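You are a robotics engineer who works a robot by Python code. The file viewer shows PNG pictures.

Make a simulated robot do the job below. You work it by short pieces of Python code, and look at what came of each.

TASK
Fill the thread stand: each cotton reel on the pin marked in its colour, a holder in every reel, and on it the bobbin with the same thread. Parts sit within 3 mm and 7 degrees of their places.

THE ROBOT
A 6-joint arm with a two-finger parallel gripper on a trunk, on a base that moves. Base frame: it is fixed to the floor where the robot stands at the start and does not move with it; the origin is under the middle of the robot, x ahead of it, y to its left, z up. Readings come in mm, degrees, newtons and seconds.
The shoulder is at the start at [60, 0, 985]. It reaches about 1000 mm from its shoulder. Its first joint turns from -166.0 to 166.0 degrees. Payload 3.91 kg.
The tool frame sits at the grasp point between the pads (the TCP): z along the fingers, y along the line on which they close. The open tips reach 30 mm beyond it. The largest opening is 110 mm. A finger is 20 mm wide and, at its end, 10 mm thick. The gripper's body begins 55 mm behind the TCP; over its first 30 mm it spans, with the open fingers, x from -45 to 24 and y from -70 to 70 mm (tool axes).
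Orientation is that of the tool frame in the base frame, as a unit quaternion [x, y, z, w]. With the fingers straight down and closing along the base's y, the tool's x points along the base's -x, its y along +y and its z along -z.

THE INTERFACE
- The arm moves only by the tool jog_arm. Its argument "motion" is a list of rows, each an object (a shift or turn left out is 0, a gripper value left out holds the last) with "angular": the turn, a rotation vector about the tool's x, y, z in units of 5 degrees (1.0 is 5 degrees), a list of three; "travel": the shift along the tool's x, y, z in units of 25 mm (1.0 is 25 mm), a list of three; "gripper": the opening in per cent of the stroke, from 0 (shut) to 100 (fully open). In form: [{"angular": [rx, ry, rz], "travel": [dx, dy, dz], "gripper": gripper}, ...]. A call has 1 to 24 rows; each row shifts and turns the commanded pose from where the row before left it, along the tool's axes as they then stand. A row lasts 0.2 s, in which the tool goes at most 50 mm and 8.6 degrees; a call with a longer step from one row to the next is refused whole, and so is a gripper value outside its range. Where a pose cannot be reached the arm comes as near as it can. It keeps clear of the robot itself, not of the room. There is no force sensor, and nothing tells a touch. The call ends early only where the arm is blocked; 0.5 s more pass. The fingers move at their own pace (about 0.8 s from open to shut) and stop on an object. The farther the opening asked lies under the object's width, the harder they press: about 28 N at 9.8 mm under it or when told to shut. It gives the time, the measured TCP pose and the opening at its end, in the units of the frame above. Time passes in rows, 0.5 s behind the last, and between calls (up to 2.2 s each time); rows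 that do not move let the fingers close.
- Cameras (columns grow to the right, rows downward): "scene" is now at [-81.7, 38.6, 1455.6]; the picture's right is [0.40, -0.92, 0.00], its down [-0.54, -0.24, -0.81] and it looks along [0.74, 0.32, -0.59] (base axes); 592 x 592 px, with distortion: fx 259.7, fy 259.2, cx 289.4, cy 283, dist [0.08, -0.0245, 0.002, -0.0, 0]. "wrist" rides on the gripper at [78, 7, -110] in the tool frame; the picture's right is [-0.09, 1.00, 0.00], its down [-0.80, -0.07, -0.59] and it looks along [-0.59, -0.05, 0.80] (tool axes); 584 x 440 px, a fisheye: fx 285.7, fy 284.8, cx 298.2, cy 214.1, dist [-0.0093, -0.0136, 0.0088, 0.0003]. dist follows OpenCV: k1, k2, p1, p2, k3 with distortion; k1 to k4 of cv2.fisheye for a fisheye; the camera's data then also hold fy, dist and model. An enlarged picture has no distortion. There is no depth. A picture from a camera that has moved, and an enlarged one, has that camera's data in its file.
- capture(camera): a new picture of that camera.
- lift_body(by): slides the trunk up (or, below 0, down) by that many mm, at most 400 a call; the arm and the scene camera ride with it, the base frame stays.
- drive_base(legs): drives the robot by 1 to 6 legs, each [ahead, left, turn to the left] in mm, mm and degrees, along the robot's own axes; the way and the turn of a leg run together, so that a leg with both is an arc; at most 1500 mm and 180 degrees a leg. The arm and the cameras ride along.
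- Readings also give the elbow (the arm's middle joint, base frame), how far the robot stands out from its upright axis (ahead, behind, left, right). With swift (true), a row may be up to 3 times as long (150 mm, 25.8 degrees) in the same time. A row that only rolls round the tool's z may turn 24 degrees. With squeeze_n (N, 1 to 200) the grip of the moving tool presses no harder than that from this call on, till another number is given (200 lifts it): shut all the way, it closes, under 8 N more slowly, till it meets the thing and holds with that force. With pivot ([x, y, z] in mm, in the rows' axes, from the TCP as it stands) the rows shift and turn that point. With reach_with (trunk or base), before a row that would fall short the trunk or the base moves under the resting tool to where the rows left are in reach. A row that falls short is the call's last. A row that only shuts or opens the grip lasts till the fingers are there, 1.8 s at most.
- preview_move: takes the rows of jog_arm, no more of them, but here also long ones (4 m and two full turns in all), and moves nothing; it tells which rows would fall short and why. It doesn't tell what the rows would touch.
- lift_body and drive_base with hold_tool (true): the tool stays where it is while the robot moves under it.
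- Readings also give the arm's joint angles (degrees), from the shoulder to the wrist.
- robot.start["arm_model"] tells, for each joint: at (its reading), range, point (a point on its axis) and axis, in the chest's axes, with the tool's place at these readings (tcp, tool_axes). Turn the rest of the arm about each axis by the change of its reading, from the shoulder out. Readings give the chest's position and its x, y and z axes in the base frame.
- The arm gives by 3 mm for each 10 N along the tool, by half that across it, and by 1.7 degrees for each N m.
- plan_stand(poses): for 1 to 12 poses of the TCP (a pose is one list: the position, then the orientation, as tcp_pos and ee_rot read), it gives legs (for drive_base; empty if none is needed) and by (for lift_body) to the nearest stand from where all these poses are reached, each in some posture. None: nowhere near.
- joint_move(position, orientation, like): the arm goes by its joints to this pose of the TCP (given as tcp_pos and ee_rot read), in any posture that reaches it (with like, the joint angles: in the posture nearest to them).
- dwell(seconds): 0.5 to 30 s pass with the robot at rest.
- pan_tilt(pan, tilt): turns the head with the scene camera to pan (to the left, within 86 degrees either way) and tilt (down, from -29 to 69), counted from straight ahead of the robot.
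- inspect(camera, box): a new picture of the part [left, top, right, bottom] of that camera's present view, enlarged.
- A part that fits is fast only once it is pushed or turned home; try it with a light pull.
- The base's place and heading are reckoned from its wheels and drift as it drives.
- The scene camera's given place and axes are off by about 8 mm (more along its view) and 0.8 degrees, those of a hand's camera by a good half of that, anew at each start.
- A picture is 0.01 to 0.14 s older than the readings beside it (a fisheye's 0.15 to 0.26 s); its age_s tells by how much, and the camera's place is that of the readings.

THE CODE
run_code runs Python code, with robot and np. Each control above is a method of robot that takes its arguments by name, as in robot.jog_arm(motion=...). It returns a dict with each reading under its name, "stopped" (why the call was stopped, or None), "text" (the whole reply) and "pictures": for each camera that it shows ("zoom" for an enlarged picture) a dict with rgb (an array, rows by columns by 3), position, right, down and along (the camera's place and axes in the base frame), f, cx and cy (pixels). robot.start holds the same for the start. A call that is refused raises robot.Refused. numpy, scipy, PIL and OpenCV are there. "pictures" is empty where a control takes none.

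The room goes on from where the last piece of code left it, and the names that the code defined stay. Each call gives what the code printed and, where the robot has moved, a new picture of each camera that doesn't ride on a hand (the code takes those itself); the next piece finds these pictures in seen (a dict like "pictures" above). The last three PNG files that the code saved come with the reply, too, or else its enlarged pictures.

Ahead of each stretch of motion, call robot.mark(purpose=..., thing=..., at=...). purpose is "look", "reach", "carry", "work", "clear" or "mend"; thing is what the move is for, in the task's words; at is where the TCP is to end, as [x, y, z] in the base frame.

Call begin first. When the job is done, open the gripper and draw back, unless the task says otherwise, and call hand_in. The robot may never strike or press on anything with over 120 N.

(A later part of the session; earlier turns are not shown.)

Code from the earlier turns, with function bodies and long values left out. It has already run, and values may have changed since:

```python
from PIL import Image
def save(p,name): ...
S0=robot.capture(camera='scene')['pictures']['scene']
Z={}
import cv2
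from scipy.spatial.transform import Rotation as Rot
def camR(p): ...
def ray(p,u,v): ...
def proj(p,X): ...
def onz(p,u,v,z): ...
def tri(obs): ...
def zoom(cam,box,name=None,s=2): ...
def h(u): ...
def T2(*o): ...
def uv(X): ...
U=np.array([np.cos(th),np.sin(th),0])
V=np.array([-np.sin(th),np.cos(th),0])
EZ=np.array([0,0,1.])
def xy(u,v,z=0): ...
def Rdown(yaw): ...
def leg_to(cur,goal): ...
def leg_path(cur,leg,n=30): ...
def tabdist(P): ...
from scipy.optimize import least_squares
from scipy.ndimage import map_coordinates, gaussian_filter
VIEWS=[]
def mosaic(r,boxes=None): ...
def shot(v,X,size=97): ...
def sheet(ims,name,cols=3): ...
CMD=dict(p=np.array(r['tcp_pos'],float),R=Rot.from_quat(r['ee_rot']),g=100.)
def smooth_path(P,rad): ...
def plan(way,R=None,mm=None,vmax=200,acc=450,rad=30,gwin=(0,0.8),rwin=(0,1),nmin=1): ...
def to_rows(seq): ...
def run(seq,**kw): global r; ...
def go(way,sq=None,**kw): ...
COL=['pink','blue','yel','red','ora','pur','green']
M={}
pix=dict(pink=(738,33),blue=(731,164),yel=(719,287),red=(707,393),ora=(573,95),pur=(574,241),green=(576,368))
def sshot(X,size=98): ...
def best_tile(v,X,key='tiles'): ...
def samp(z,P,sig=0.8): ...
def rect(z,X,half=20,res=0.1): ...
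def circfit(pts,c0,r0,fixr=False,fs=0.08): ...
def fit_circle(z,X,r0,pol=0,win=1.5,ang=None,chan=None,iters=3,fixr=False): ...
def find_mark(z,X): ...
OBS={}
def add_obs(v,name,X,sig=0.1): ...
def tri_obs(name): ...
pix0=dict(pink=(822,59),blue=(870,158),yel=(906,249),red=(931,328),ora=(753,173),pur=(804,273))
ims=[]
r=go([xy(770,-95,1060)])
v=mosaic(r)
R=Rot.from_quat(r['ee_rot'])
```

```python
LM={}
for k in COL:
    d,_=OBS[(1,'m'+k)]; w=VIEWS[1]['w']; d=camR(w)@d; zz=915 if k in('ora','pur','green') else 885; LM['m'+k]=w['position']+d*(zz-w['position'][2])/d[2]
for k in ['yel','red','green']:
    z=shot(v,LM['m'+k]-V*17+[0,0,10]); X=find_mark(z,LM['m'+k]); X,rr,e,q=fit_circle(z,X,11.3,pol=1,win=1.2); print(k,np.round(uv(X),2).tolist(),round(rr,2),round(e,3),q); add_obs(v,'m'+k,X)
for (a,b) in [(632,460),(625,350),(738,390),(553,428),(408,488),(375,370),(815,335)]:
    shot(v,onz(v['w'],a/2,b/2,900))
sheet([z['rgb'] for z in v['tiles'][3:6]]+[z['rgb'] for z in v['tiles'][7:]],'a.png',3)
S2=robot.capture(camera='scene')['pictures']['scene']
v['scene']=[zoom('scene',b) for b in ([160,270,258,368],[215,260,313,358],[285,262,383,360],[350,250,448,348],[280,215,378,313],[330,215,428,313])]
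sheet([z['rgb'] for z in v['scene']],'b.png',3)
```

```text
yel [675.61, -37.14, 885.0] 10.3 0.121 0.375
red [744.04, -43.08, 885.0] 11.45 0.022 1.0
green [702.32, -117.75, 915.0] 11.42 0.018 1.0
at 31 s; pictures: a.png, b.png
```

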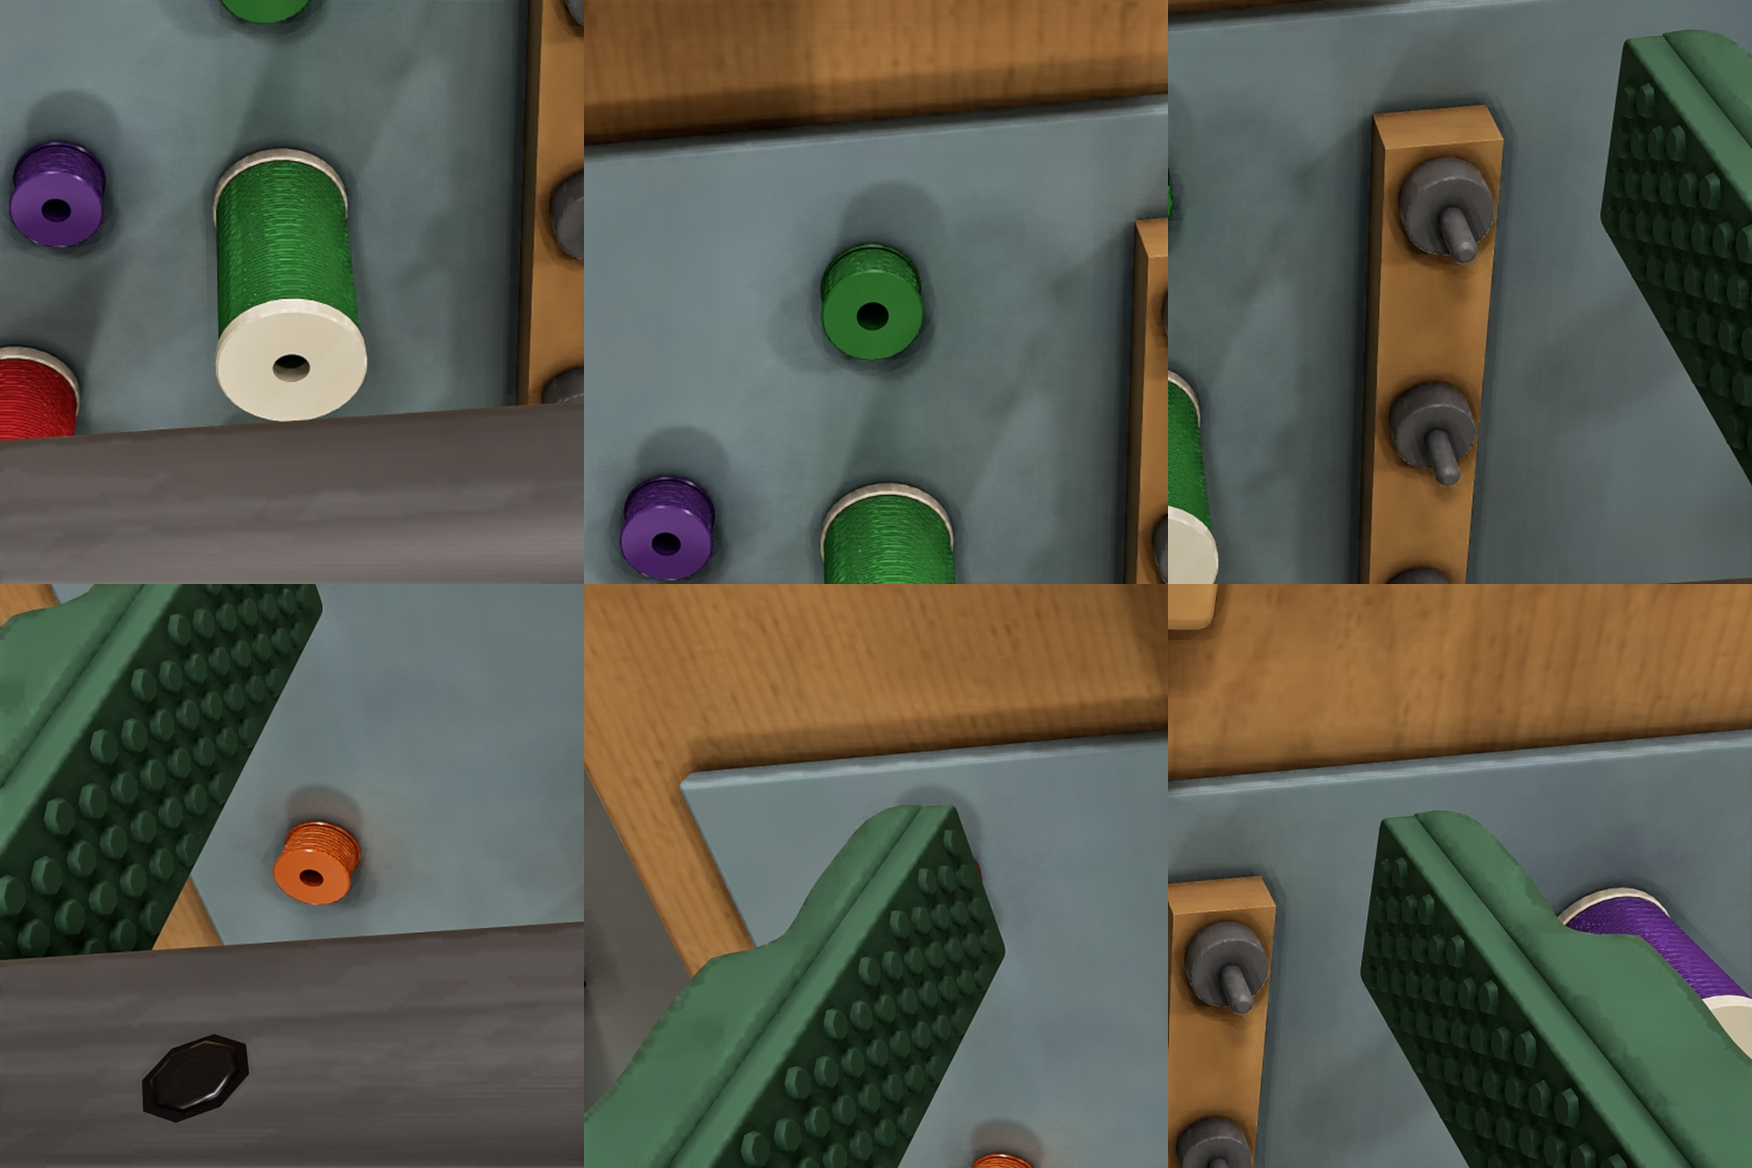

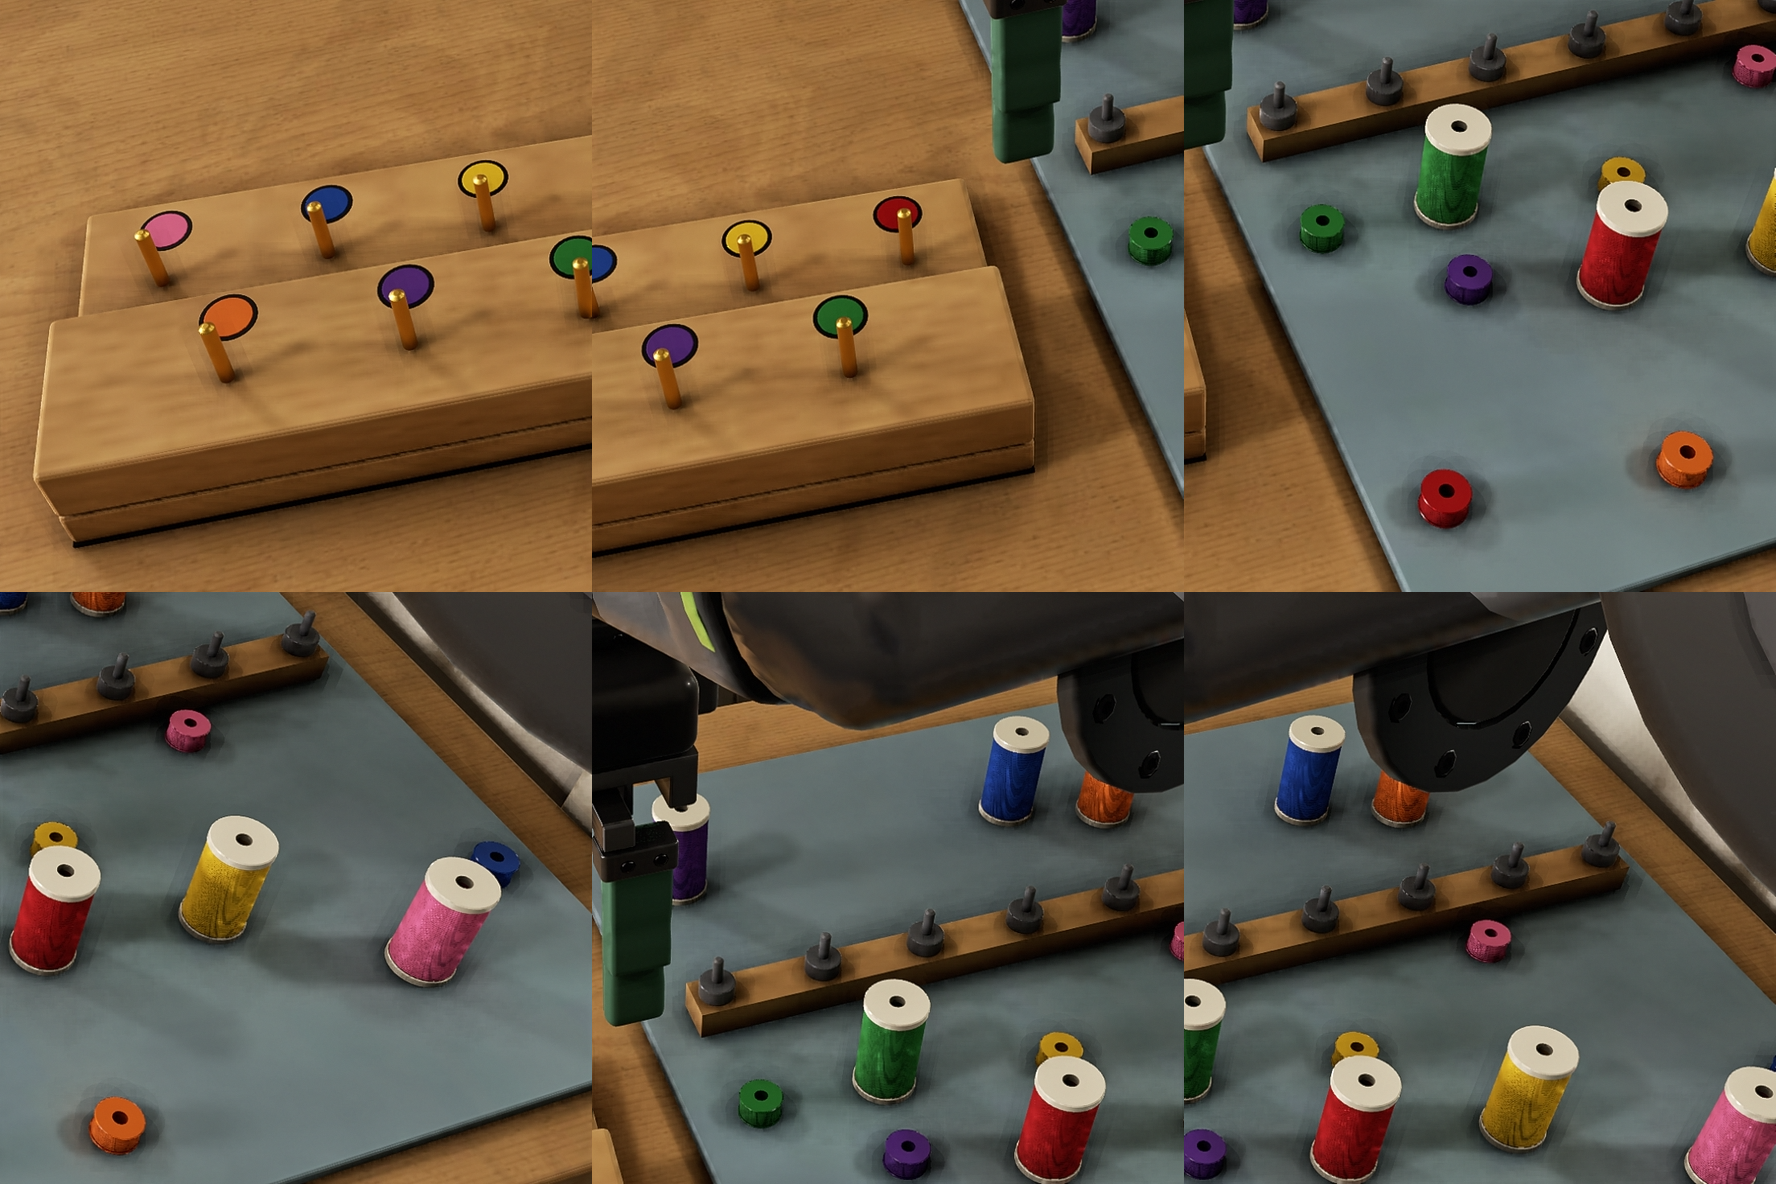

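```python
for vv in VIEWS: vv['kind']='wrist'
def add_scene(w,tiles):
    s=dict(w=dict(w),tiles=tiles,id=len(VIEWS),kind='scene'); VIEWS.append(s); return s
sA=add_scene(S0,[Z['a'],Z['b'],Z['c']]); sA['loose']=True
sB=add_scene(S2,v['scene'])
# re-fit yellow mark
z,_=best_tile(v,LM['myel']); X,rr,e,q=fit_circle(z,LM['myel']+U*1.5,11.45,pol=1,win=1.0); print(uv(X),rr,e,q); add_obs(v,'myel',X)
ims=[]
def meas_hole(vv,name,X,r0,z=None,show=True,win=1.2,seek=2.5):
    if z is None: z,m=best_tile(vv,X)
    # dark blob search
    im=rect(z,X,r0+seek+2,0.1).astype(np.float32).mean(2); g=np.arange(-r0-1.5,r0+1.501,0.1); a,b=np.meshgrid(g,g); rr=np.hypot(a,b)
    i=(rr<r0-0.2)&(rr>r0-1.3); o=(rr>r0+0.2)&(rr<r0+1.3); T=o/o.sum()-i/i.sum()
    c=cv2.matchTemplate(im,T.astype(np.float32),cv2.TM_CCORR); y,x=np.unravel_index(c.argmax(),c.shape); hh=r0+seek+2
    X=X+V*((x+len(g)/2)*0.1-hh)+U*((y+len(g)/2)*0.1-hh)
    X,rr,e,q=fit_circle(z,X,r0,pol=1,win=0.8)
    if show:
        im=rect(z,X,18,0.15).copy(); cv2.circle(im,(120,120),int(round(rr/0.15)),(255,0,255),1); cv2.putText(im,f"{vv['id']} {name}",(2,12),0,0.45,(255,255,255)); ims.append(im)
    return X,rr,e,q
ZR,ZB=927,885
A=dict(rpur=('a',462,755),rblue=('a',388,323),rora=('a',455,224),rgreen=('b',215,591),rred=('b',452,468),ryel=('b',413,316),rpink=('b',539,181),
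  bpink=('a',942,381),bblue=('b',358,238),bora=('b',840,634),bpur=('b',423,762),bgreen=('b',259,896),bred=('b',905,853))
for n,(k,a,b) in A.items():
    X=onz(Z[k],h(a),h(b),ZR if n[0]=='r' else ZB); X,rr,e,q=meas_hole(sA,n,X,3.6 if n[0]=='r' else 3.1,Z[k]); print(n,uv(X),round(rr,2),round(e,3),round(q,2)); add_obs(sA,n,X,0.3)
for k,(a,b) in dict(pink=(271,891),blue=(244,657),yel=(220,452),red=(200,270),ora=(648,643),pur=(597,428),green=(553,240)).items():
    X=onz(Z['c'],h(a),h(b),LM['m'+k][2]); X,rr,e,q=fit_circle(Z['c'],X,11.5,pol=1,win=1.2); print(k,uv(X),round(rr,2),round(e,3),round(q,2)); add_obs(sA,'m'+k,X,0.15)
B=dict(rgreen=(2,1459,126),rred=(2,1633,206),ryel=(3,243,839),rpink=(3,464,882),rblue=(4,1021,731),bgreen=(2,1322,220),bpur=(2,1469,271),bred=(2,1446,491),bora=(2,1687,452),byel=(2,1622,172),bpink=(3,190,722),bblue=(3,496,859))
for n,(i,a,b) in B.items():
    z=sB['tiles'][i]; X=onz(z,a-i%3*592,b-i//3*592,ZR if n[0]=='r' else ZB); X,rr,e,q=meas_hole(sB,n,X,3.6 if n[0]=='r' else 3.1,z); print(n,uv(X),round(rr,2),round(e,3),round(q,2)); add_obs(sB,n,X,0.15); LM[n]=X
for k,(i,a,b) in dict(pink=(0,167,230),blue=(0,327,203),yel=(1,747,238),red=(1,897,213),ora=(0,230,316),pur=(0,405,286),green=(1,840,316)).items():
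    z=sB['tiles'][i]; X=onz(z,a-i%3*592,b-i//3*592,LM['m'+k][2]); X,rr,e,q=fit_circle(z,X,11.5,pol=1,win=1.2); print(k,uv(X),round(rr,2),round(e,3),round(q,2)); add_obs(sB,'m'+k,X,0.15)
for n,(i,a,b) in dict(rgreen=(3,291,367),bpur=(3,56,209),bgreen=(4,872-584,315),bora=(7,311,877-584)).items():
    z=v['tiles'][i]; X=onz(z,a,b,ZR if n[0]=='r' else ZB); X,rr,e,q=meas_hole(v,n,X,3.6 if n[0]=='r' else 3.1,z); print(n,uv(X),round(rr,2),round(e,3),round(q,2)); add_obs(v,n,X,0.07)
sheet(ims,'a.png',8)
```

```text
[674.4 -37.  885. ] 11.437520747641774 0.019381520512951056 1.0
rpur [887.8  73.1 927. ] 3.72 0.083 0.72
rblue [1097.4   80.1  927. ] 3.68 0.16 0.49
rora [1152.1   61.5  927. ] 3.6 0.137 0.53
rgreen [937.4 -93.4 927. ] 3.66 0.096 0.64
rred [ 991.2 -161.8  927. ] 3.68 0.118 0.57
ryel [1079.2 -169.9  927. ] 3.67 0.114 0.61
rpink [1159.5 -222.   927. ] 3.67 0.098 0.59
bpink [1132.   -56.1  885. ] 3.17 0.13 0.59
bblue [1224.  -184.5  885. ] 3.13 0.139 0.51
bora [ 968.2 -257.7  885. ] 3.19 0.092 0.68
bpur [ 922.2 -141.4  885. ] 3.22 0.131 0.58
bgreen [868.  -91.8 885. ] 3.14 0.1 0.69
bred [ 863.  -243.5  885. ] 3.09 0.075 0.77
pink [541.9 -27.2 885. ] 11.77 0.061 0.88
blue [613.8 -33.7 885. ] 11.81 0.08 0.76
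yel [685.9 -40.2 885. ] 11.82 0.102 0.71
red [758.1 -46.6 885. ] 11.87 0.132 0.54
ora [ 570.5 -109.8  915. ] 11.85 0.081 0.74
pur [ 642.5 -116.4  915. ] 11.96 0.11 0.63
green [ 714.7 -123.   915. ] 12.02 0.131 0.55
rgreen [930.2 -83.5 927. ] 3.64 0.06 0.88
rred [ 982.1 -152.6  927. ] 3.64 0.06 0.85
ryel [1067.1 -161.4  927. ] 3.59 0.065 0.89
rpink [1143.7 -213.8  927. ] 3.63 0.06 0.81
rblue [1086.5   89.1  927. ] 3.53 0.125 0.57
bgreen [865.  -83.5 885. ] 3.16 0.079 0.81
bpur [ 917.6 -133.8  885. ] 3.18 0.042 0.93
bred [ 859.4 -235.7  885. ] 3.17 0.041 0.98
bora [ 961.6 -250.5  885. ] 3.14 0.041 0.9
byel [1014.9 -100.4  885. ] 3.14 0.061 0.83
bpink [1121.8  -50.1  885. ] 3.06 0.106 0.58
bblue [1208.9 -179.1  885. ] 3.17 0.081 0.78
pink [541.3 -12.4 885. ] 11.77 0.062 0.66
blue [612.7 -19.7 885. ] 11.75 0.085 0.72
yel [683.7 -26.9 885. ] 11.72 0.06 0.76
red [754.8 -34.2 885. ] 11.69 0.062 0.81
ora [569.3 -95.9 915. ] 11.77 0.061 0.77
pur [ 640.5 -103.3  915. ] 11.75 0.066 0.82
green [ 711.5 -110.3  915. ] 11.7 0.061 0.83
rgreen [916.4 -87.8 927. ] 3.65 0.02 1.0
bpur [ 905.  -135.6  885. ] 3.14 0.02 1.0
bgreen [852.5 -87.5 885. ] 3.15 0.02 1.0
bora [ 949.9 -248.5  885. ] 3.1 0.039 0.96
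at 31 s; pictures: a.png
```

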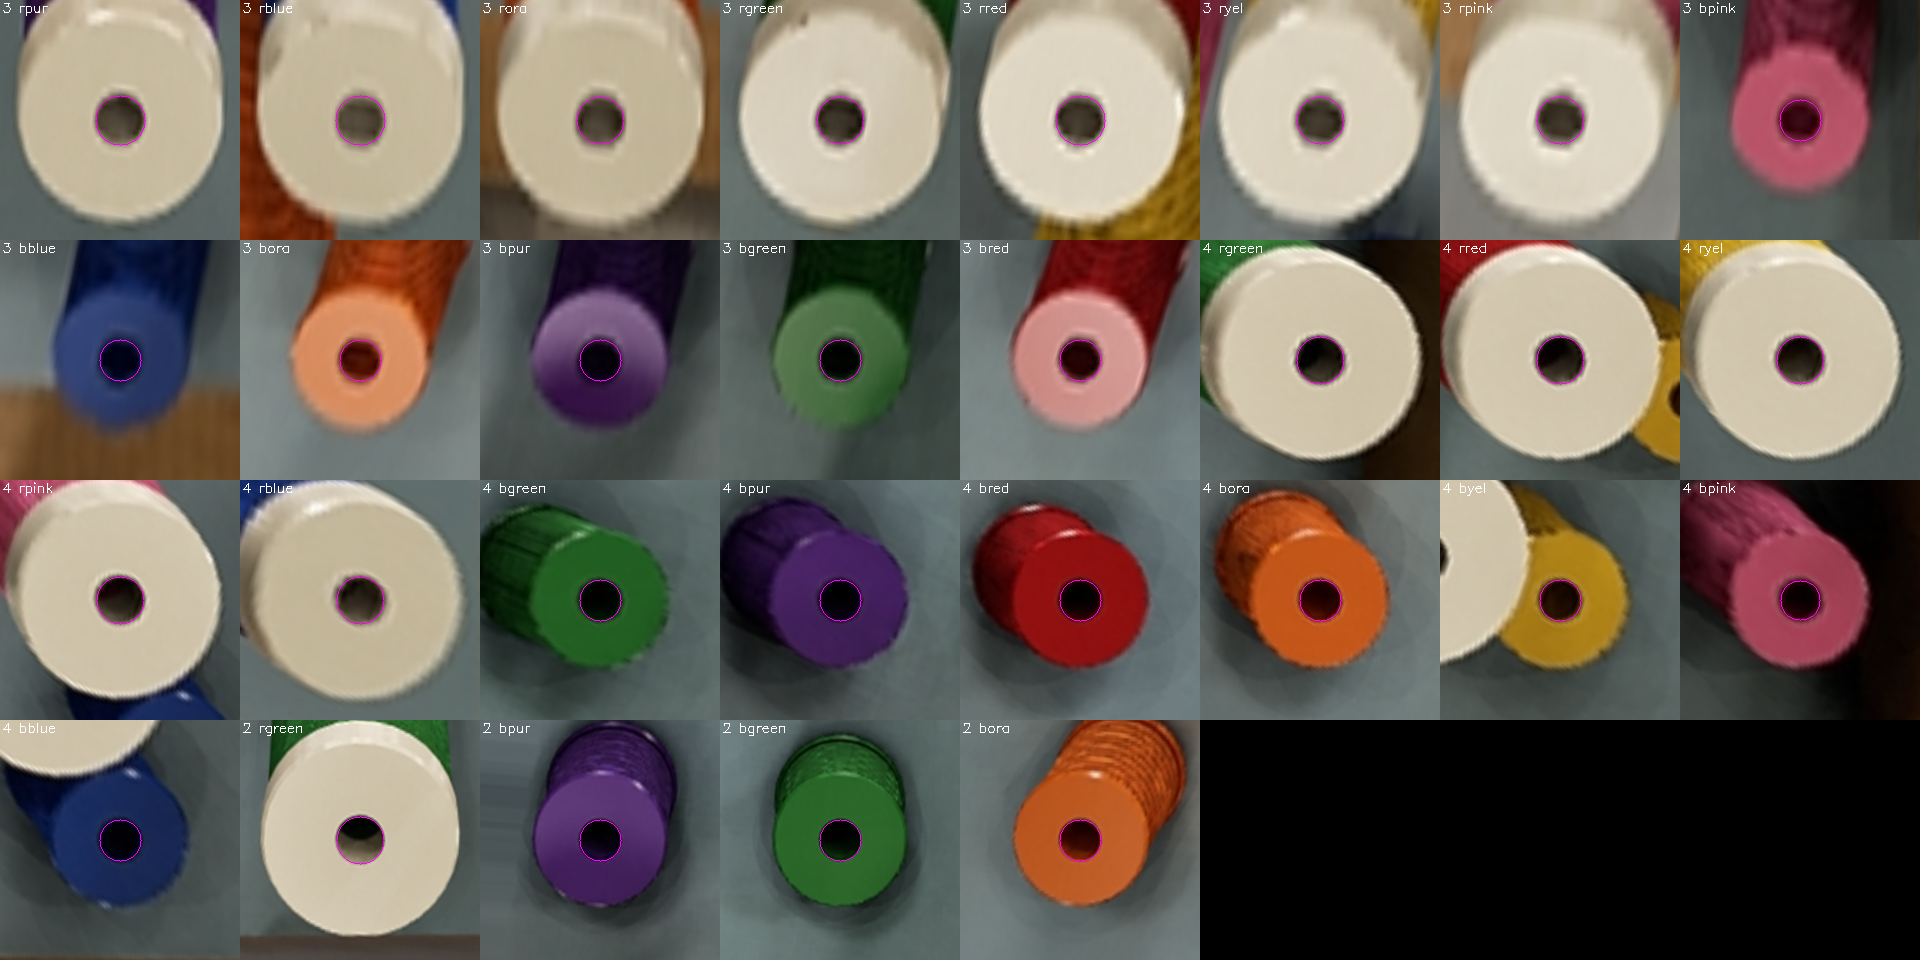

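```python
def orth(Mx):
    u_,s_,vt=np.linalg.svd(Mx); return u_@vt
for vv in VIEWS:
    if 'raw' not in vv: vv['raw']=(np.array(vv['w']['position'],float),orth(camR(vv['w'])))
def set_pose(vv,p,Rm):
    vv['pose']=(p,Rm)
    for z in [vv['w']]+vv['tiles']:
        z['position']=p; z['right'],z['down'],z['along']=Rm.T
for n in ['rpur','rora']:
    d,_=OBS[(3,n)]; w=VIEWS[3]['w']; d=camR(w)@d; LM[n]=w['position']+d*(927-w['position'][2])/d[2]
def group(n):
    if n[0]=='m': return 'mU' if n[1:] in('ora','pur','green') else 'mL'
    if n[0]=='p': return 'pU' if n[1:] in('ora','pur','green') else 'pL'
    if n[0] in 'rbh': return n[0]
    return None
def ba(verbose=True,ids=None):
    ids=sorted({i for i,n in OBS}) if ids is None else ids
    O=[(i,n,d,s) for (i,n),(d,s) in OBS.items() if i in ids]
    names=sorted({n for i,n,d,s in O}); ni={n:k for k,n in enumerate(names)}; vi={i:k for k,i in enumerate(ids)}
    groups=sorted({group(n) for n in names if group(n)})
    P0=np.array([VIEWS[i]['raw'][0] for i in ids]); R0=Rot.from_matrix(np.array([VIEWS[i]['raw'][1] for i in ids]))
    oi=np.array([vi[o[0]] for o in O]); on=np.array([ni[o[1]] for o in O]); od=np.array([o[2] for o in O]); osg=np.array([o[3] for o in O])
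    e1=np.cross(od,[0,1,0]); e1/=np.linalg.norm(e1,axis=1)[:,None]; e2=np.cross(od,e1)
    wr=np.array([VIEWS[i]['kind']=='wrist' and not VIEWS[i].get('loose') for i in ids]); nv=len(ids); nl=len(names)
    def unpack(x): return x[:6*nv].reshape(nv,6),x[6*nv:6*nv+3*nl].reshape(nl,3),x[6*nv+3*nl:6*nv+3*nl+6],x[6*nv+3*nl+6:]
    def f(x,parts=False):
        c,L,he,gz=unpack(x); Rr=R0*Rot.from_rotvec(np.radians(c[:,3:])); P=P0+R0.apply(c[:,:3])
        q=Rr[oi].inv().apply(L[on]-P[oi]); ro=np.c_[(q*e1).sum(1),(q*e2).sum(1)]
        res=[(ro/osg[:,None]).ravel(), ((c[wr]-he)/[1,1,1,.12,.12,.12]).ravel(), (c[~wr]/[15,15,15,1.2,1.2,1.2]).ravel(), he/[4,4,4,.45,.45,.45]]
        res.append(np.array([(L[ni[n],2]-gz[groups.index(group(n))])/0.05 for n in names if group(n)]))
        res.append(np.array([(np.linalg.norm(L[ni['m'+a]]-L[ni['m'+b]])-70)/0.03 for a,b in [('pink','blue'),('blue','yel'),('yel','red'),('ora','pur'),('pur','green')]]))
        return (ro,P,Rr) if parts else np.concatenate(res)
    x0=np.r_[np.zeros(6*nv),np.array([LM[n] for n in names]).ravel(),np.zeros(6),[np.mean([LM[n][2] for n in names if group(n)==g]) for g in groups]]
    s=least_squares(f,x0,x_scale='jac'); s=least_squares(f,s.x,loss='soft_l1',f_scale=2,x_scale='jac')
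    c,L,he,gz=unpack(s.x); ro,P,Rr=f(s.x,True)
    for n in names: LM[n]=L[ni[n]].copy()
    for i in ids: set_pose(VIEWS[i],P[vi[i]],Rr[vi[i]].as_matrix())
    if verbose:
        print('he',np.round(he,2).tolist(),dict(zip(groups,np.round(gz,2).tolist())))
        for i in ids:
            e=np.linalg.norm(ro[oi==vi[i]],axis=1); print(i,VIEWS[i]['kind'],np.round(c[vi[i]]-(he if wr[vi[i]] else 0),2).tolist(),'n',len(e),'rms %.2f max %.2f'%(np.sqrt((e**2).mean()),e.max()))
    return he,dict(zip(groups,gz))
for k in list(OBS):
    if k[0]<3: OBS[k]=(OBS[k][0],0.04)
he,GZ=ba()
for n in LM: print(n,np.round(uv(LM[n]),2).tolist())
```

```text
he [7.11, 1.74, 0.55, 0.05, -0.22, 0.06] {'b': 883.37, 'mL': 885.73, 'mU': 915.69, 'r': 926.69}
0 wrist [0.02, 0.83, 0.27, -0.02, -0.06, -0.06] n 6 rms 0.04 max 0.06
1 wrist [0.36, -0.21, 0.69, -0.06, 0.07, 0.09] n 7 rms 0.03 max 0.05
2 wrist [-0.04, -0.47, -0.99, 0.09, -0.02, -0.02] n 7 rms 0.01 max 0.01
3 scene [-12.65, -1.57, 9.73, -0.54, 0.31, -0.28] n 20 rms 0.06 max 0.13
4 scene [-9.81, -4.25, 10.66, -0.61, -0.04, -0.62] n 19 rms 0.05 max 0.10
mpink [535.66, -18.25, 885.72]
mblue [605.38, -24.5, 885.74]
myel [675.1, -30.73, 885.71]
mred [744.81, -37.06, 885.74]
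mora [563.51, -98.94, 915.7]
mpur [633.23, -105.21, 915.68]
mgreen [702.94, -111.57, 915.7]
rgreen [917.83, -82.17, 926.69]
rred [969.86, -148.97, 926.69]
ryel [1053.96, -156.74, 926.69]
rpink [1130.75, -207.24, 926.69]
rblue [1068.64, 86.68, 926.69]
bgreen [854.39, -81.82, 883.36]
bpur [907.14, -130.45, 883.37]
bred [850.77, -231.03, 883.37]
bora [952.25, -244.57, 883.37]
byel [1002.86, -96.81, 883.37]
bpink [1107.74, -46.5, 883.36]
bblue [1196.62, -171.84, 883.36]
rpur [869.03, 80.08, 926.69]
rora [1120.69, 68.51, 926.69]
at 31 s; pictures: none, as the robot has not moved
```

```python
v2=VIEWS[2]
def crop(z,c,half=40,s=8):
    x,y=int(c[0]),int(c[1]); return cv2.resize(z['rgb'][y-half:y+half,x-half:x+half],None,fx=s,fy=s,interpolation=cv2.INTER_CUBIC)
cs=[(8,(370,221)),(8,(421,369)),(9,(215,236)),(9,(193,388))]
sheet([crop(v2['tiles'][i],c) for i,c in cs],'a.png',2)
for i in (1,2):
    vv=VIEWS[i]; Rc=vv['cmd']['R']; print('cam in cmd tool',Rc.inv().apply(vv['pose'][0]-vv['cmd']['p']), np.round(Rc.inv().as_matrix()@vv['pose'][1],4).tolist())
```

```text
cam in cmd tool [  73.7   13.7 -110.4] [[-0.0913, -0.8007, -0.592], [0.9958, -0.0704, -0.0584], [0.0051, -0.5949, 0.8038]]
cam in cmd tool [  75.2   12.5 -110.3] [[-0.0909, -0.8029, -0.5891], [0.9958, -0.0703, -0.0579], [0.0051, -0.5919, 0.806]]
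at 31 s; pictures: a.png
```

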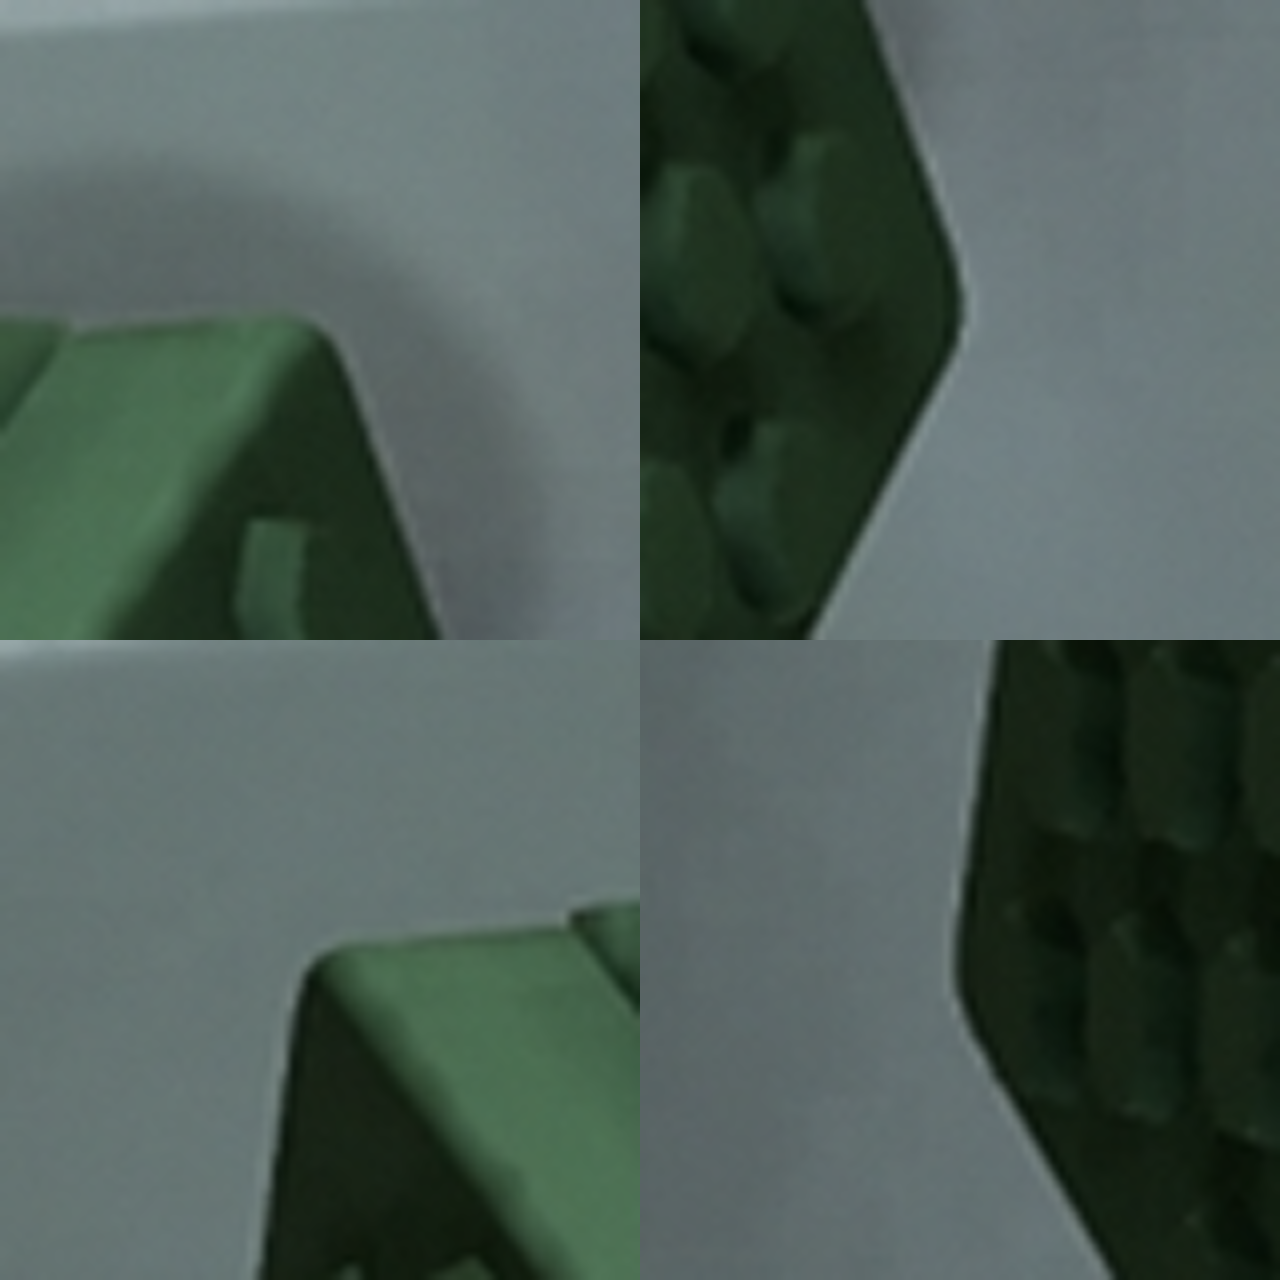

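```python
cs=[(8,(370.5,219.75),(1,-1)),(8,(422,366.6),(-1,-1)),(9,(212.4,234.5),(1,1)),(9,(191.25,391.5),(-1,1))]
def camray(z,u): 
    d=np.array([(u[0]-z['cx'])/z['f'],(u[1]-z['cy'])/z['f'],1]); return d/np.linalg.norm(d)
D=np.array([camray(v2['tiles'][i],u) for i,u,s in cs])
Rtc0=Rot.from_matrix([orth(VIEWS[i]['cmd']['R'].inv().as_matrix()@VIEWS[i]['pose'][1]) for i in (1,2)]).mean()
for hg in (55,55.7):
  for wgt in (0.01,1):
    def f(x):
        Rr=Rot.from_rotvec(np.radians(x[4:7]))*Rtc0; Pn=np.array([[s[0]*x[3],s[1]*hg,30] for i,u,s in cs])-x[:3]
        return np.r_[np.cross(Rr.apply(D),Pn).ravel()/0.05,x[4:7]/wgt]
    s=least_squares(f,[78,7,-110,10,0,0,0]); print(hg,np.round(s.x,2).tolist(),np.round(abs(s.fun[:12]).max()*0.05,2))

# generic outline fit for upright round things
def outline(z,X,ax,feats):
    """feats: ('side',h0,h1,r) or ('circ',h,r,a0,a1[,pol]); returns points and outward directions"""
    d=z['position']-X; d=d-ax*(d@ax); dist=np.linalg.norm(d); e1=d/dist; e2=np.cross(ax,e1); P=[];N=[];I=[]
    for k,ft in enumerate(feats):
        if ft[0]=='side':
            if dist<ft[3]*1.5: continue
            al=np.arccos(ft[3]/dist)
            for sg in (ft[4] if len(ft)>4 else (1,-1)):
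                n=e1*np.cos(al)+sg*e2*np.sin(al)
                for hh in np.linspace(ft[1],ft[2],20): P.append(X+ax*hh+n*ft[3]); N.append(n); I.append(k)
        else:
            for a in np.radians(np.linspace(ft[3],ft[4],max(8,int(abs(ft[4]-ft[3])/5)))):
                n=e1*np.cos(a)+e2*np.sin(a); P.append(X+ax*ft[1]+n*ft[2]); N.append(n); I.append(k)
    return np.array(P).reshape(-1,3),np.array(N).reshape(-1,3),np.array(I)
def draw(z,X,feats,ax=EZ,half=None,out=480,ctr=None):
    P,N,I=outline(z,X,ax,feats); u=proj(z,P); c=(u.min(0)+u.max(0))/2 if ctr is None else proj(z,ctr)[0]
    half=half or (u.max(0)-u.min(0)).max()/2*1.25; s=out/2/half
    Mx=np.array([[s,0,out/2-s*c[0]],[0,s,out/2-s*c[1]]]); im=cv2.warpAffine(z['rgb'],Mx,(out,out),flags=cv2.INTER_CUBIC)
    for q in u@Mx[:,:2].T+Mx[:,2]: cv2.circle(im,(int(round(q[0]*8)),int(round(q[1]*8))),8,(0,255,255),-1,cv2.LINE_AA,3)
    return im
SU=(LM['mred']-LM['mpink']); SU/=np.linalg.norm(SU); SVv=np.cross(EZ,SU)
PIN=[('side',-25,-3,3.0),('circ',0,1.6,0,355),('circ',-30,3,-80,80)]
ims=[]
for i,k in [(0,'ora'),(1,'ora'),(1,'pur'),(1,'green'),(2,'green'),(2,'red'),(4,'green'),(3,'ora')]:
    X=LM['m'+k]-SVv*29+EZ*30; z,_=best_tile(VIEWS[i],X-EZ*15); ims.append(draw(z,X,PIN,out=440))
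sheet(ims,'a.png',4)
```

```text
55 [71.88, 7.81, -104.84, 9.5, -0.01, -0.0, 0.03] 0.2
55 [71.76, 7.99, -104.89, 9.5, -0.05, 0.04, 0.23] 0.02
55.7 [72.8, 7.91, -106.55, 9.62, -0.01, -0.0, 0.03] 0.2
55.7 [72.67, 8.09, -106.6, 9.62, -0.05, 0.04, 0.23] 0.02
at 31 s; pictures: a.png
```

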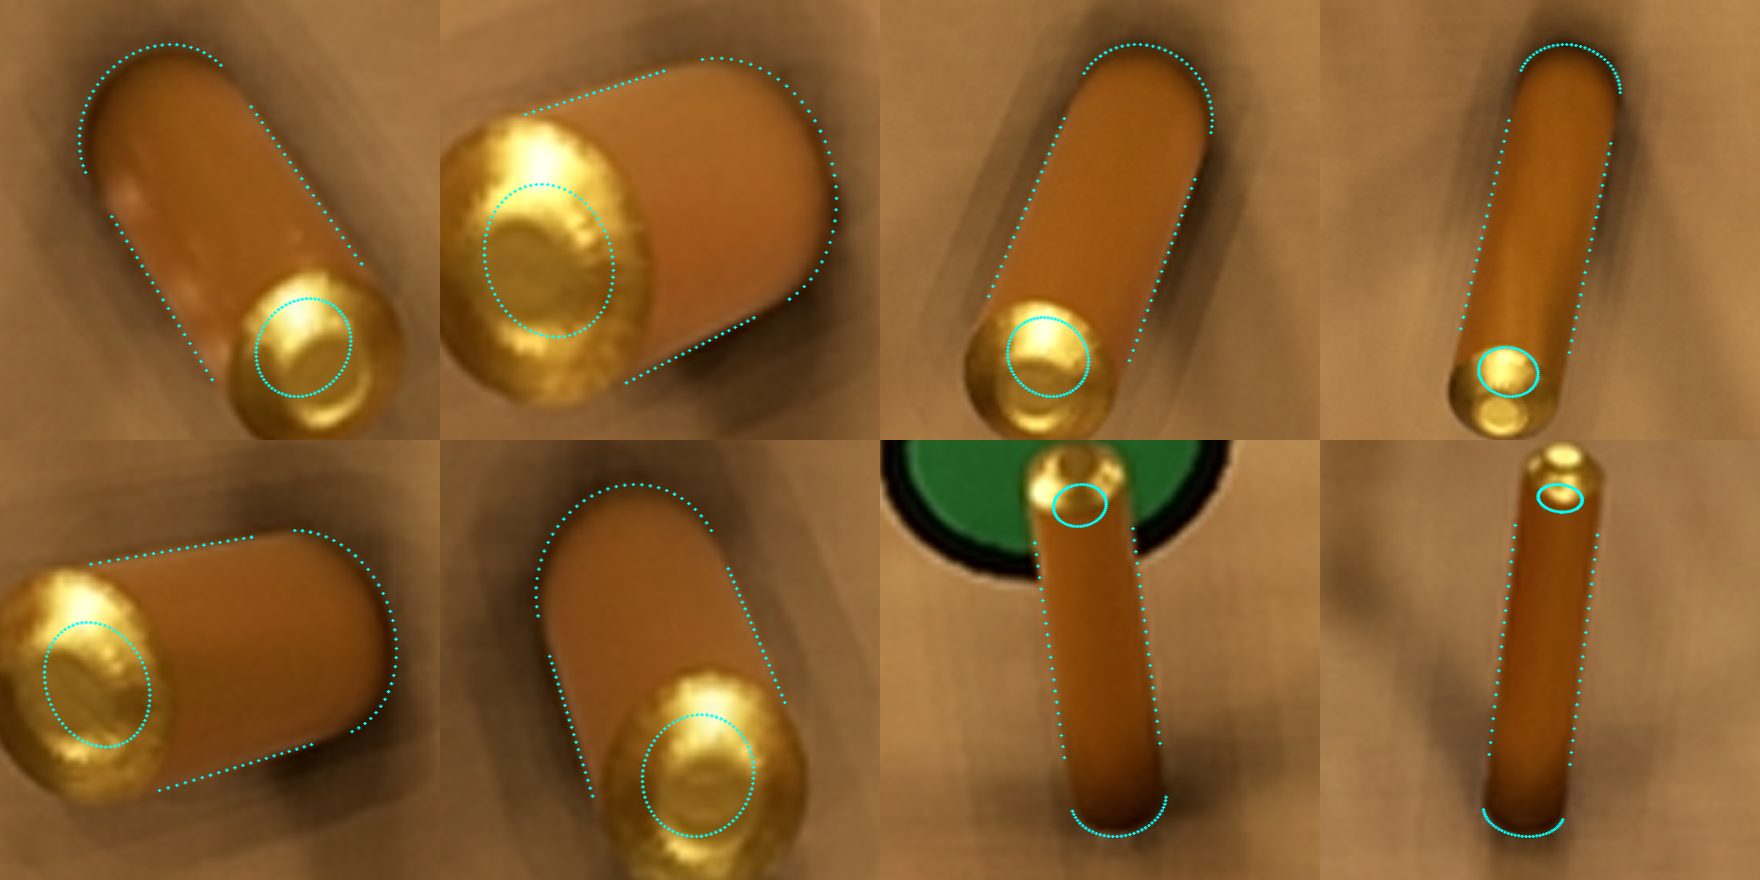

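```python
def edges(z,X,ax,feats,win):
    P,N,I=outline(z,X,ax,feats)
    if len(P)==0: return P,N,I,np.zeros(0)
    rs=np.arange(-win,win+1e-6,0.02); S=samp(z,P[:,None,:]+N[:,None,:]*rs[None,:,None]); S=gaussian_filter(S,(0,3,0))
    L=np.log(S+12); G=np.gradient(L,axis=1); g=np.linalg.norm(G,axis=2)*(1-0.3*(rs/win)**2)
    for k,ft in enumerate(feats):
        if ft[0]=='circ' and len(ft)>5: g[I==k]=ft[5]*G[I==k].mean(2)*(1-0.3*(rs/win)**2)
    # locate on the linear gradient next to the strongest relative one
    i=g.argmax(1); Gl=np.linalg.norm(np.gradient(S,axis=1),axis=2); j=np.array([max(0,a-8)+Gl[n,max(0,a-8):a+9].argmax() for n,a in enumerate(i)])
    u=proj(z,P); H,W=z['rgb'].shape[:2]; ok=(j>1)&(j<len(rs)-2)&(u[:,0]>4)&(u[:,1]>4)&(u[:,0]<W-5)&(u[:,1]<H-5)
    return P[ok],N[ok],I[ok],rs[j][ok]
def fit_model(zs,model,x0,free,wins=(1.0,0.5,0.35),prior=None,fs=0.06):
    """model(x)->(X,axis,feats); zs list of tiles"""
    x=np.array(x0,float); free=list(free)
    for win in wins:
        data=[]
        for z in zs:
            X,ax,feats=model(x); P0,N0,I0=outline(z,X,ax,feats)
            if len(P0)==0: continue
            P,N,I,d=edges(z,X,ax,feats,win); idx=np.array([np.argmin(np.linalg.norm(P0-p,axis=1)) for p in P],int)
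            if len(idx)==0: continue
            Q=P+N*d[:,None]; vd=Q-z['position']; vd/=np.linalg.norm(vd,axis=1)[:,None]
            t=np.array([ax if feats[k][0]=='side' else np.cross(ax,n) for k,n in zip(I,N)]); m=np.cross(t,vd); m/=np.linalg.norm(m,axis=1)[:,None]; m*=np.sign((m*N).sum(1))[:,None]
            data.append((z,idx,Q,m,I))
        def f(y):
            xx=x.copy(); xx[free]=y; X,ax,feats=model(xx); o=[((Q-outline(z,X,ax,feats)[0][idx])*m).sum(1) for z,idx,Q,m,I in data]
            if prior is not None: o.append(prior(xx)*fs)
            return np.concatenate(o)
        s=least_squares(f,x[free],loss='cauchy',f_scale=max(fs,win/4) if win!=wins[-1] else fs); x[free]=s.x
    res=f(s.x); II=np.concatenate([d[4] for d in data]); res=res[:len(II)]
    return x,{int(k):(round(float(np.median(res[II==k])),2),round(float((abs(res[II==k])<0.12).mean()),2)) for k in np.unique(II)}
for k in COL:
    X0=LM['m'+k]-SVv*29; zs=[]
    for vv in VIEWS:
        z,m=best_tile(vv,X0+EZ*15)
        if m>50 and not (vv['id']==0 and k=='green'): zs.append(z)
    x,q=fit_model(zs,lambda x:(X0+SU*x[0]+SVv*x[1],EZ,[('side',6,28,x[2])]),[0,0,2.9],[0,1,2],wins=(0.6,0.4,0.3)); print(k,len(zs),np.round(x,2).tolist(),q)
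ims=[]
mreel=lambda x:(xy(*x[:3]),EZ,[('circ',0,3.62,0,355,1),('circ',-x[5],x[3],95,265),('circ',-x[4],x[3],-85,85),('side',-45,-12,x[6])])
z,_=best_tile(v2,LM['rgreen']-EZ*25)
x,q=fit_model([z],mreel,[*uv(LM['rgreen']),15,55,0.5,14.5],[3,4,5,6],wins=(1.5,0.8,0.4)); print('reel',np.round(x,2).tolist(),q); ims.append(draw(z,*mreel(x)[::2],out=600))
mbob=lambda x:(xy(*x[:3]),EZ,[('circ',0,3.12,0,355,1),('circ',0,x[3],100,260),('circ',-x[4],x[3],-80,80)])
z,_=best_tile(v2,LM['bgreen'])
x,q=fit_model([z],mbob,[*uv(LM['bgreen']),10,11.7],[3,4],wins=(1.0,0.6,0.4)); print('bob',np.round(x,2).tolist(),q); ims.append(draw(z,*mbob(x)[::2],out=600))
# holder tips
for n,o in dict(h0=[(v2['tiles'][5],1463-1168,251),(sB['tiles'][2],1280-1184,87),(Z['a'],h(952),h(820))],h1=[(v2['tiles'][5],1449-1168,475),(sB['tiles'][2],1387-1184,62),(Z['a'],h(917),h(684))],h6=[(sB['tiles'][5],1609-1184,826-592),(Z['a'],h(777),h(145))]).items():
    X,e=tri(o); print(n,uv(X),e); LM[n]=X
z=v2['tiles'][5]; ims.append(draw(z,LM['h0'],[('side',-13,-2,2.5),('circ',-15,9.5,0,355),('circ',-25,9.5,-90,90)],out=600))
sheet(ims,'a.png')
```

```text
pink 4 [0.03, 0.07, 2.91] {0: (-0.0, 0.81)}
blue 4 [0.04, 0.05, 2.96] {0: (-0.01, 0.88)}
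yel 5 [-0.03, 0.03, 2.92] {0: (0.0, 0.89)}
red 5 [-0.06, 0.03, 2.95] {0: (-0.0, 0.94)}
ora 4 [-0.02, 0.02, 2.95] {0: (-0.0, 0.89)}
pur 4 [0.08, -0.04, 2.94] {0: (-0.01, 0.93)}
green 4 [-0.0, 0.01, 2.96] {0: (-0.0, 0.93)}
reel [917.83, -82.17, 926.69, 14.82, 54.74, 0.35, 14.32] {0: (0.02, 1.0), 1: (0.0, 0.97), 2: (-0.0, 0.85), 3: (0.0, 0.9)}
bob [854.39, -81.82, 883.36, 9.83, 10.88] {0: (0.04, 1.0), 1: (0.01, 0.72), 2: (0.0, 0.59)}
h0 [855.7 -17.2 910. ] [0.4, 0.6, 0.5]
h1 [911.3 -16.7 910.4] [0.6, 0.7, 0.5]
h6 [1190.5  -15.6  910.5] [0.7, 0.7]
at 31 s; pictures: a.png
```

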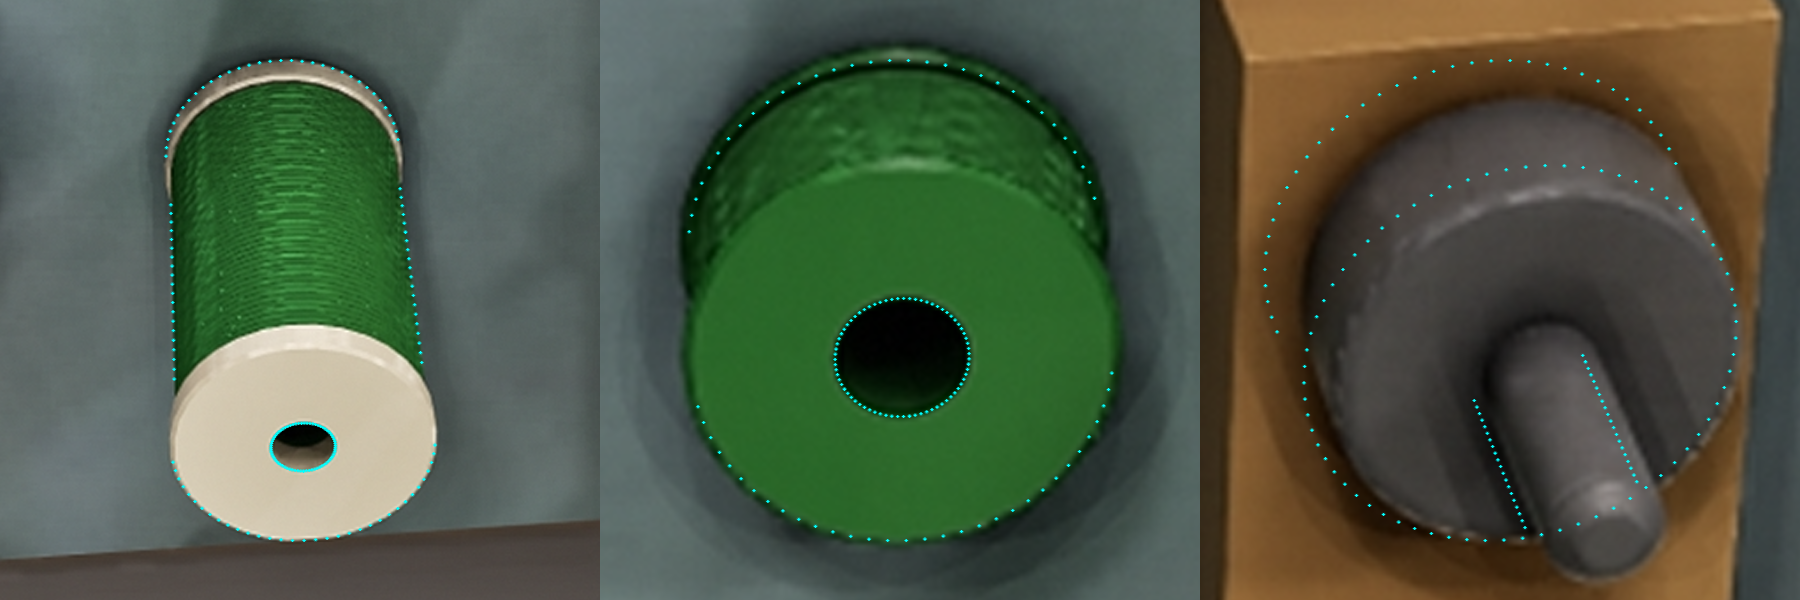

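```python
PINB={k:LM['m'+k]-SVv*29 for k in COL}
Rtc=(Rot.from_rotvec(np.radians([-0.05,0.04,0.23]))*Rtc0).as_matrix(); CT=np.array([73.2,8.1,-107.5])
def tool_pose(vv):
    p,Rm=vv['pose']; Rt=Rm@Rtc.T; return p-Rt@CT,Rt
OFF=tool_pose(v2)[0]-v2['cmd']['p']; print(uv(OFF))
GONE=set(); HELD=[None]
def hidden(vv,X,rad=5):
    p,Rt=tool_pose(vv); wd=vv['width']/2
    for dlt in [0*U,U*rad,-U*rad,V*rad,-V*rad]:
        x=Rt.T@(X+dlt-p); t=np.linspace(0,1,200)[:,None]; q=CT+(x-CT)*t
        if (x[0]-CT[0])/(x[2]-CT[2])<-1.0: return True
        if ((abs(q[:,0])<11)&(abs(q[:,1])>wd-1)&(abs(q[:,1])<wd+15)&(q[:,2]<31)&(q[:,2]>-60)).any(): return True
        if HELD[0] is not None and ((np.hypot(q[:,0],q[:,1])<HELD[0][0]+1)&(q[:,2]>HELD[0][1])&(q[:,2]<HELD[0][2])).any(): return True
    u=proj(vv['w'],X)[0]; m=rad*286/np.linalg.norm(X-vv['pose'][0])+3
    return not (m<u[0]<584-m and m<u[1]<440-m and np.hypot(u[0]-298,u[1]-214)<270)
def tile_for(vv,X,rad):
    if vv['tiles']:
        z,m=best_tile(vv,X)
        if m>rad*z['f']/np.linalg.norm(X-z['position'])*1.5+10: return z
    z=shot(vv,X); z['position']=vv['pose'][0]; z['right'],z['down'],z['along']=vv['pose'][1].T; return z
def new_view():
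    vv=mosaic(r); vv['cmd']=dict(CMD); vv['kind']='wrist'; vv['raw']=(np.array(vv['w']['position'],float),orth(camR(vv['w'])))
    Rt=CMD['R'].as_matrix(); set_pose(vv,CMD['p']+OFF+Rt@CT,Rt@Rtc); vv['prior']=vv['pose']; return vv
def solve_pose(vv):
    O=[(n,d,s) for (i,n),(d,s) in OBS.items() if i==vv['id']]; p0,R0=vv['prior']
    def f(x):
        Rm=Rot.from_rotvec(np.radians(x[3:])).as_matrix()@R0; o=[np.cross(Rm@d,LM[n]-p0-x[:3])/s for n,d,s in O]
        return np.concatenate(o+[x/[1.5,1.5,1.5,.15,.15,.15]])
    s=least_squares(f,np.zeros(6),loss='soft_l1',f_scale=2); x=s.x
    set_pose(vv,p0+x[:3],Rot.from_rotvec(np.radians(x[3:])).as_matrix()@R0)
    cov=np.linalg.inv(s.jac.T@s.jac); vv['sd']=np.sqrt(np.diag(cov))
    return {n:round(float(np.linalg.norm(f(x)[3*k:3*k+3])*sg),2) for k,(n,d,sg) in enumerate(O)}
def meas_mark(vv,z,X,seek=4):
    g=np.arange(-13.4,13.41,0.2); a,b=np.meshgrid(g,g); rr=np.hypot(a,b); hh=13.6+seek
    im=rect(z,X,hh,0.2).astype(np.float32).mean(2); i=(rr>9.8)&(rr<11.3); o=(rr>11.7)&(rr<13.2); T=o/o.sum()-i/i.sum()
    c=cv2.matchTemplate(im,T.astype(np.float32),cv2.TM_CCORR); y,x=np.unravel_index(c.argmax(),c.shape)
    X=X+V*((x+len(g)/2)*0.2-hh)+U*((y+len(g)/2)*0.2-hh)
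    return fit_circle(z,X,11.47,pol=1,win=0.8)
EXTRA={}
def localize(vv,maxn=9,quiet=False):
    global OFF,ims
    ims=[]; c=[n for n in LM if n not in GONE and (n[0] in 'mrb' or n in EXTRA) and not hidden(vv,LM[n],12 if n[0]=='m' else 4 if n[0]!='h' else 9)]
    c=sorted(c,key=lambda n:np.linalg.norm(LM[n]-vv['pose'][0]))[:maxn]; bad=[]; k=0
    for n in c:
        X=LM[n]; seek=4 if k<2 else 2
        try:
            if n in EXTRA: z=tile_for(vv,X,18); X,rr,r0,q=EXTRA[n](vv,z,X)
            elif n[0]=='m': z=tile_for(vv,X,15); X,rr,e,q=meas_mark(vv,z,X,seek); r0=11.47
            else: r0=3.63 if n[0] in'rR' else 3.14; z=tile_for(vv,X,8); X,rr,e,q=meas_hole(vv,n,X,r0,z,seek=seek,show=False)
        except Exception as ex: bad.append((n,str(ex)[:20])); continue
        if q>0.7 and abs(rr-r0)<0.12+0.008*r0: add_obs(vv,n,X,0.05); solve_pose(vv); k+=1
        else: bad.append((n,round(rr,2),round(q,2)))
    res=solve_pose(vv); p,Rt=tool_pose(vv); OFF=p-vv['cmd']['p']
    tilt=np.degrees(Rot.from_matrix(Rt@vv['cmd']['R'].as_matrix().T).as_rotvec())
    if not quiet: print(' view',vv['id'],'tcp',np.round(uv(p),2).tolist(),'off',np.round(uv(OFF),2).tolist(),'rot',np.round(uv(tilt),2).tolist(),'sd',np.round(vv['sd'],2).tolist(),'\n   res',res,'bad',bad)
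    return p,Rt
def mark(purpose,thing,X): robot.mark(purpose=purpose,thing=thing,at=[float(round(a,1)) for a in X])
def full(vv,name='a.png'): Image.fromarray(vv['w']['rgb']).resize((1168,880),Image.LANCZOS).save(name)
tgt=LM['rgreen']+EZ*48-OFF
mark('reach','green cotton reel',LM['rgreen']+EZ*3-OFF)
go([tgt],mm=46)
v=new_view(); localize(v); full(v)
zf=[shot(v,tool_pose(v)[0]+tool_pose(v)[1]@np.array([0,s*23,28])) for s in (-1,1)]
sheet([z['rgb'] for z in zf],'b.png')
```

```text
[-2.1  4.6  2.7]
t 32.5 rows 7 uvz [922.8 -88.8 972. ] err [2.88, -1.97, 0.03] rot [0.11, -0.03, 0.08] w 45.5 stop None ["joints allow a turn about the tool's z of: [80.0, -260.0]"]
 view 5 tcp [920.26, -81.47, 974.4] off [0.29, 5.33, 2.43] rot [0.19, 0.08, 0.28] sd [0.1, 0.1, 0.06, 0.03, 0.03, 0.01] 
   res {'rgreen': 0.06, 'bgreen': 0.04, 'bpur': 0.03, 'rpur': 0.06, 'bred': 0.07, 'byel': 0.05, 'bora': 0.08} bad []
at 32 s; pictures: scene, a.png, b.png
```

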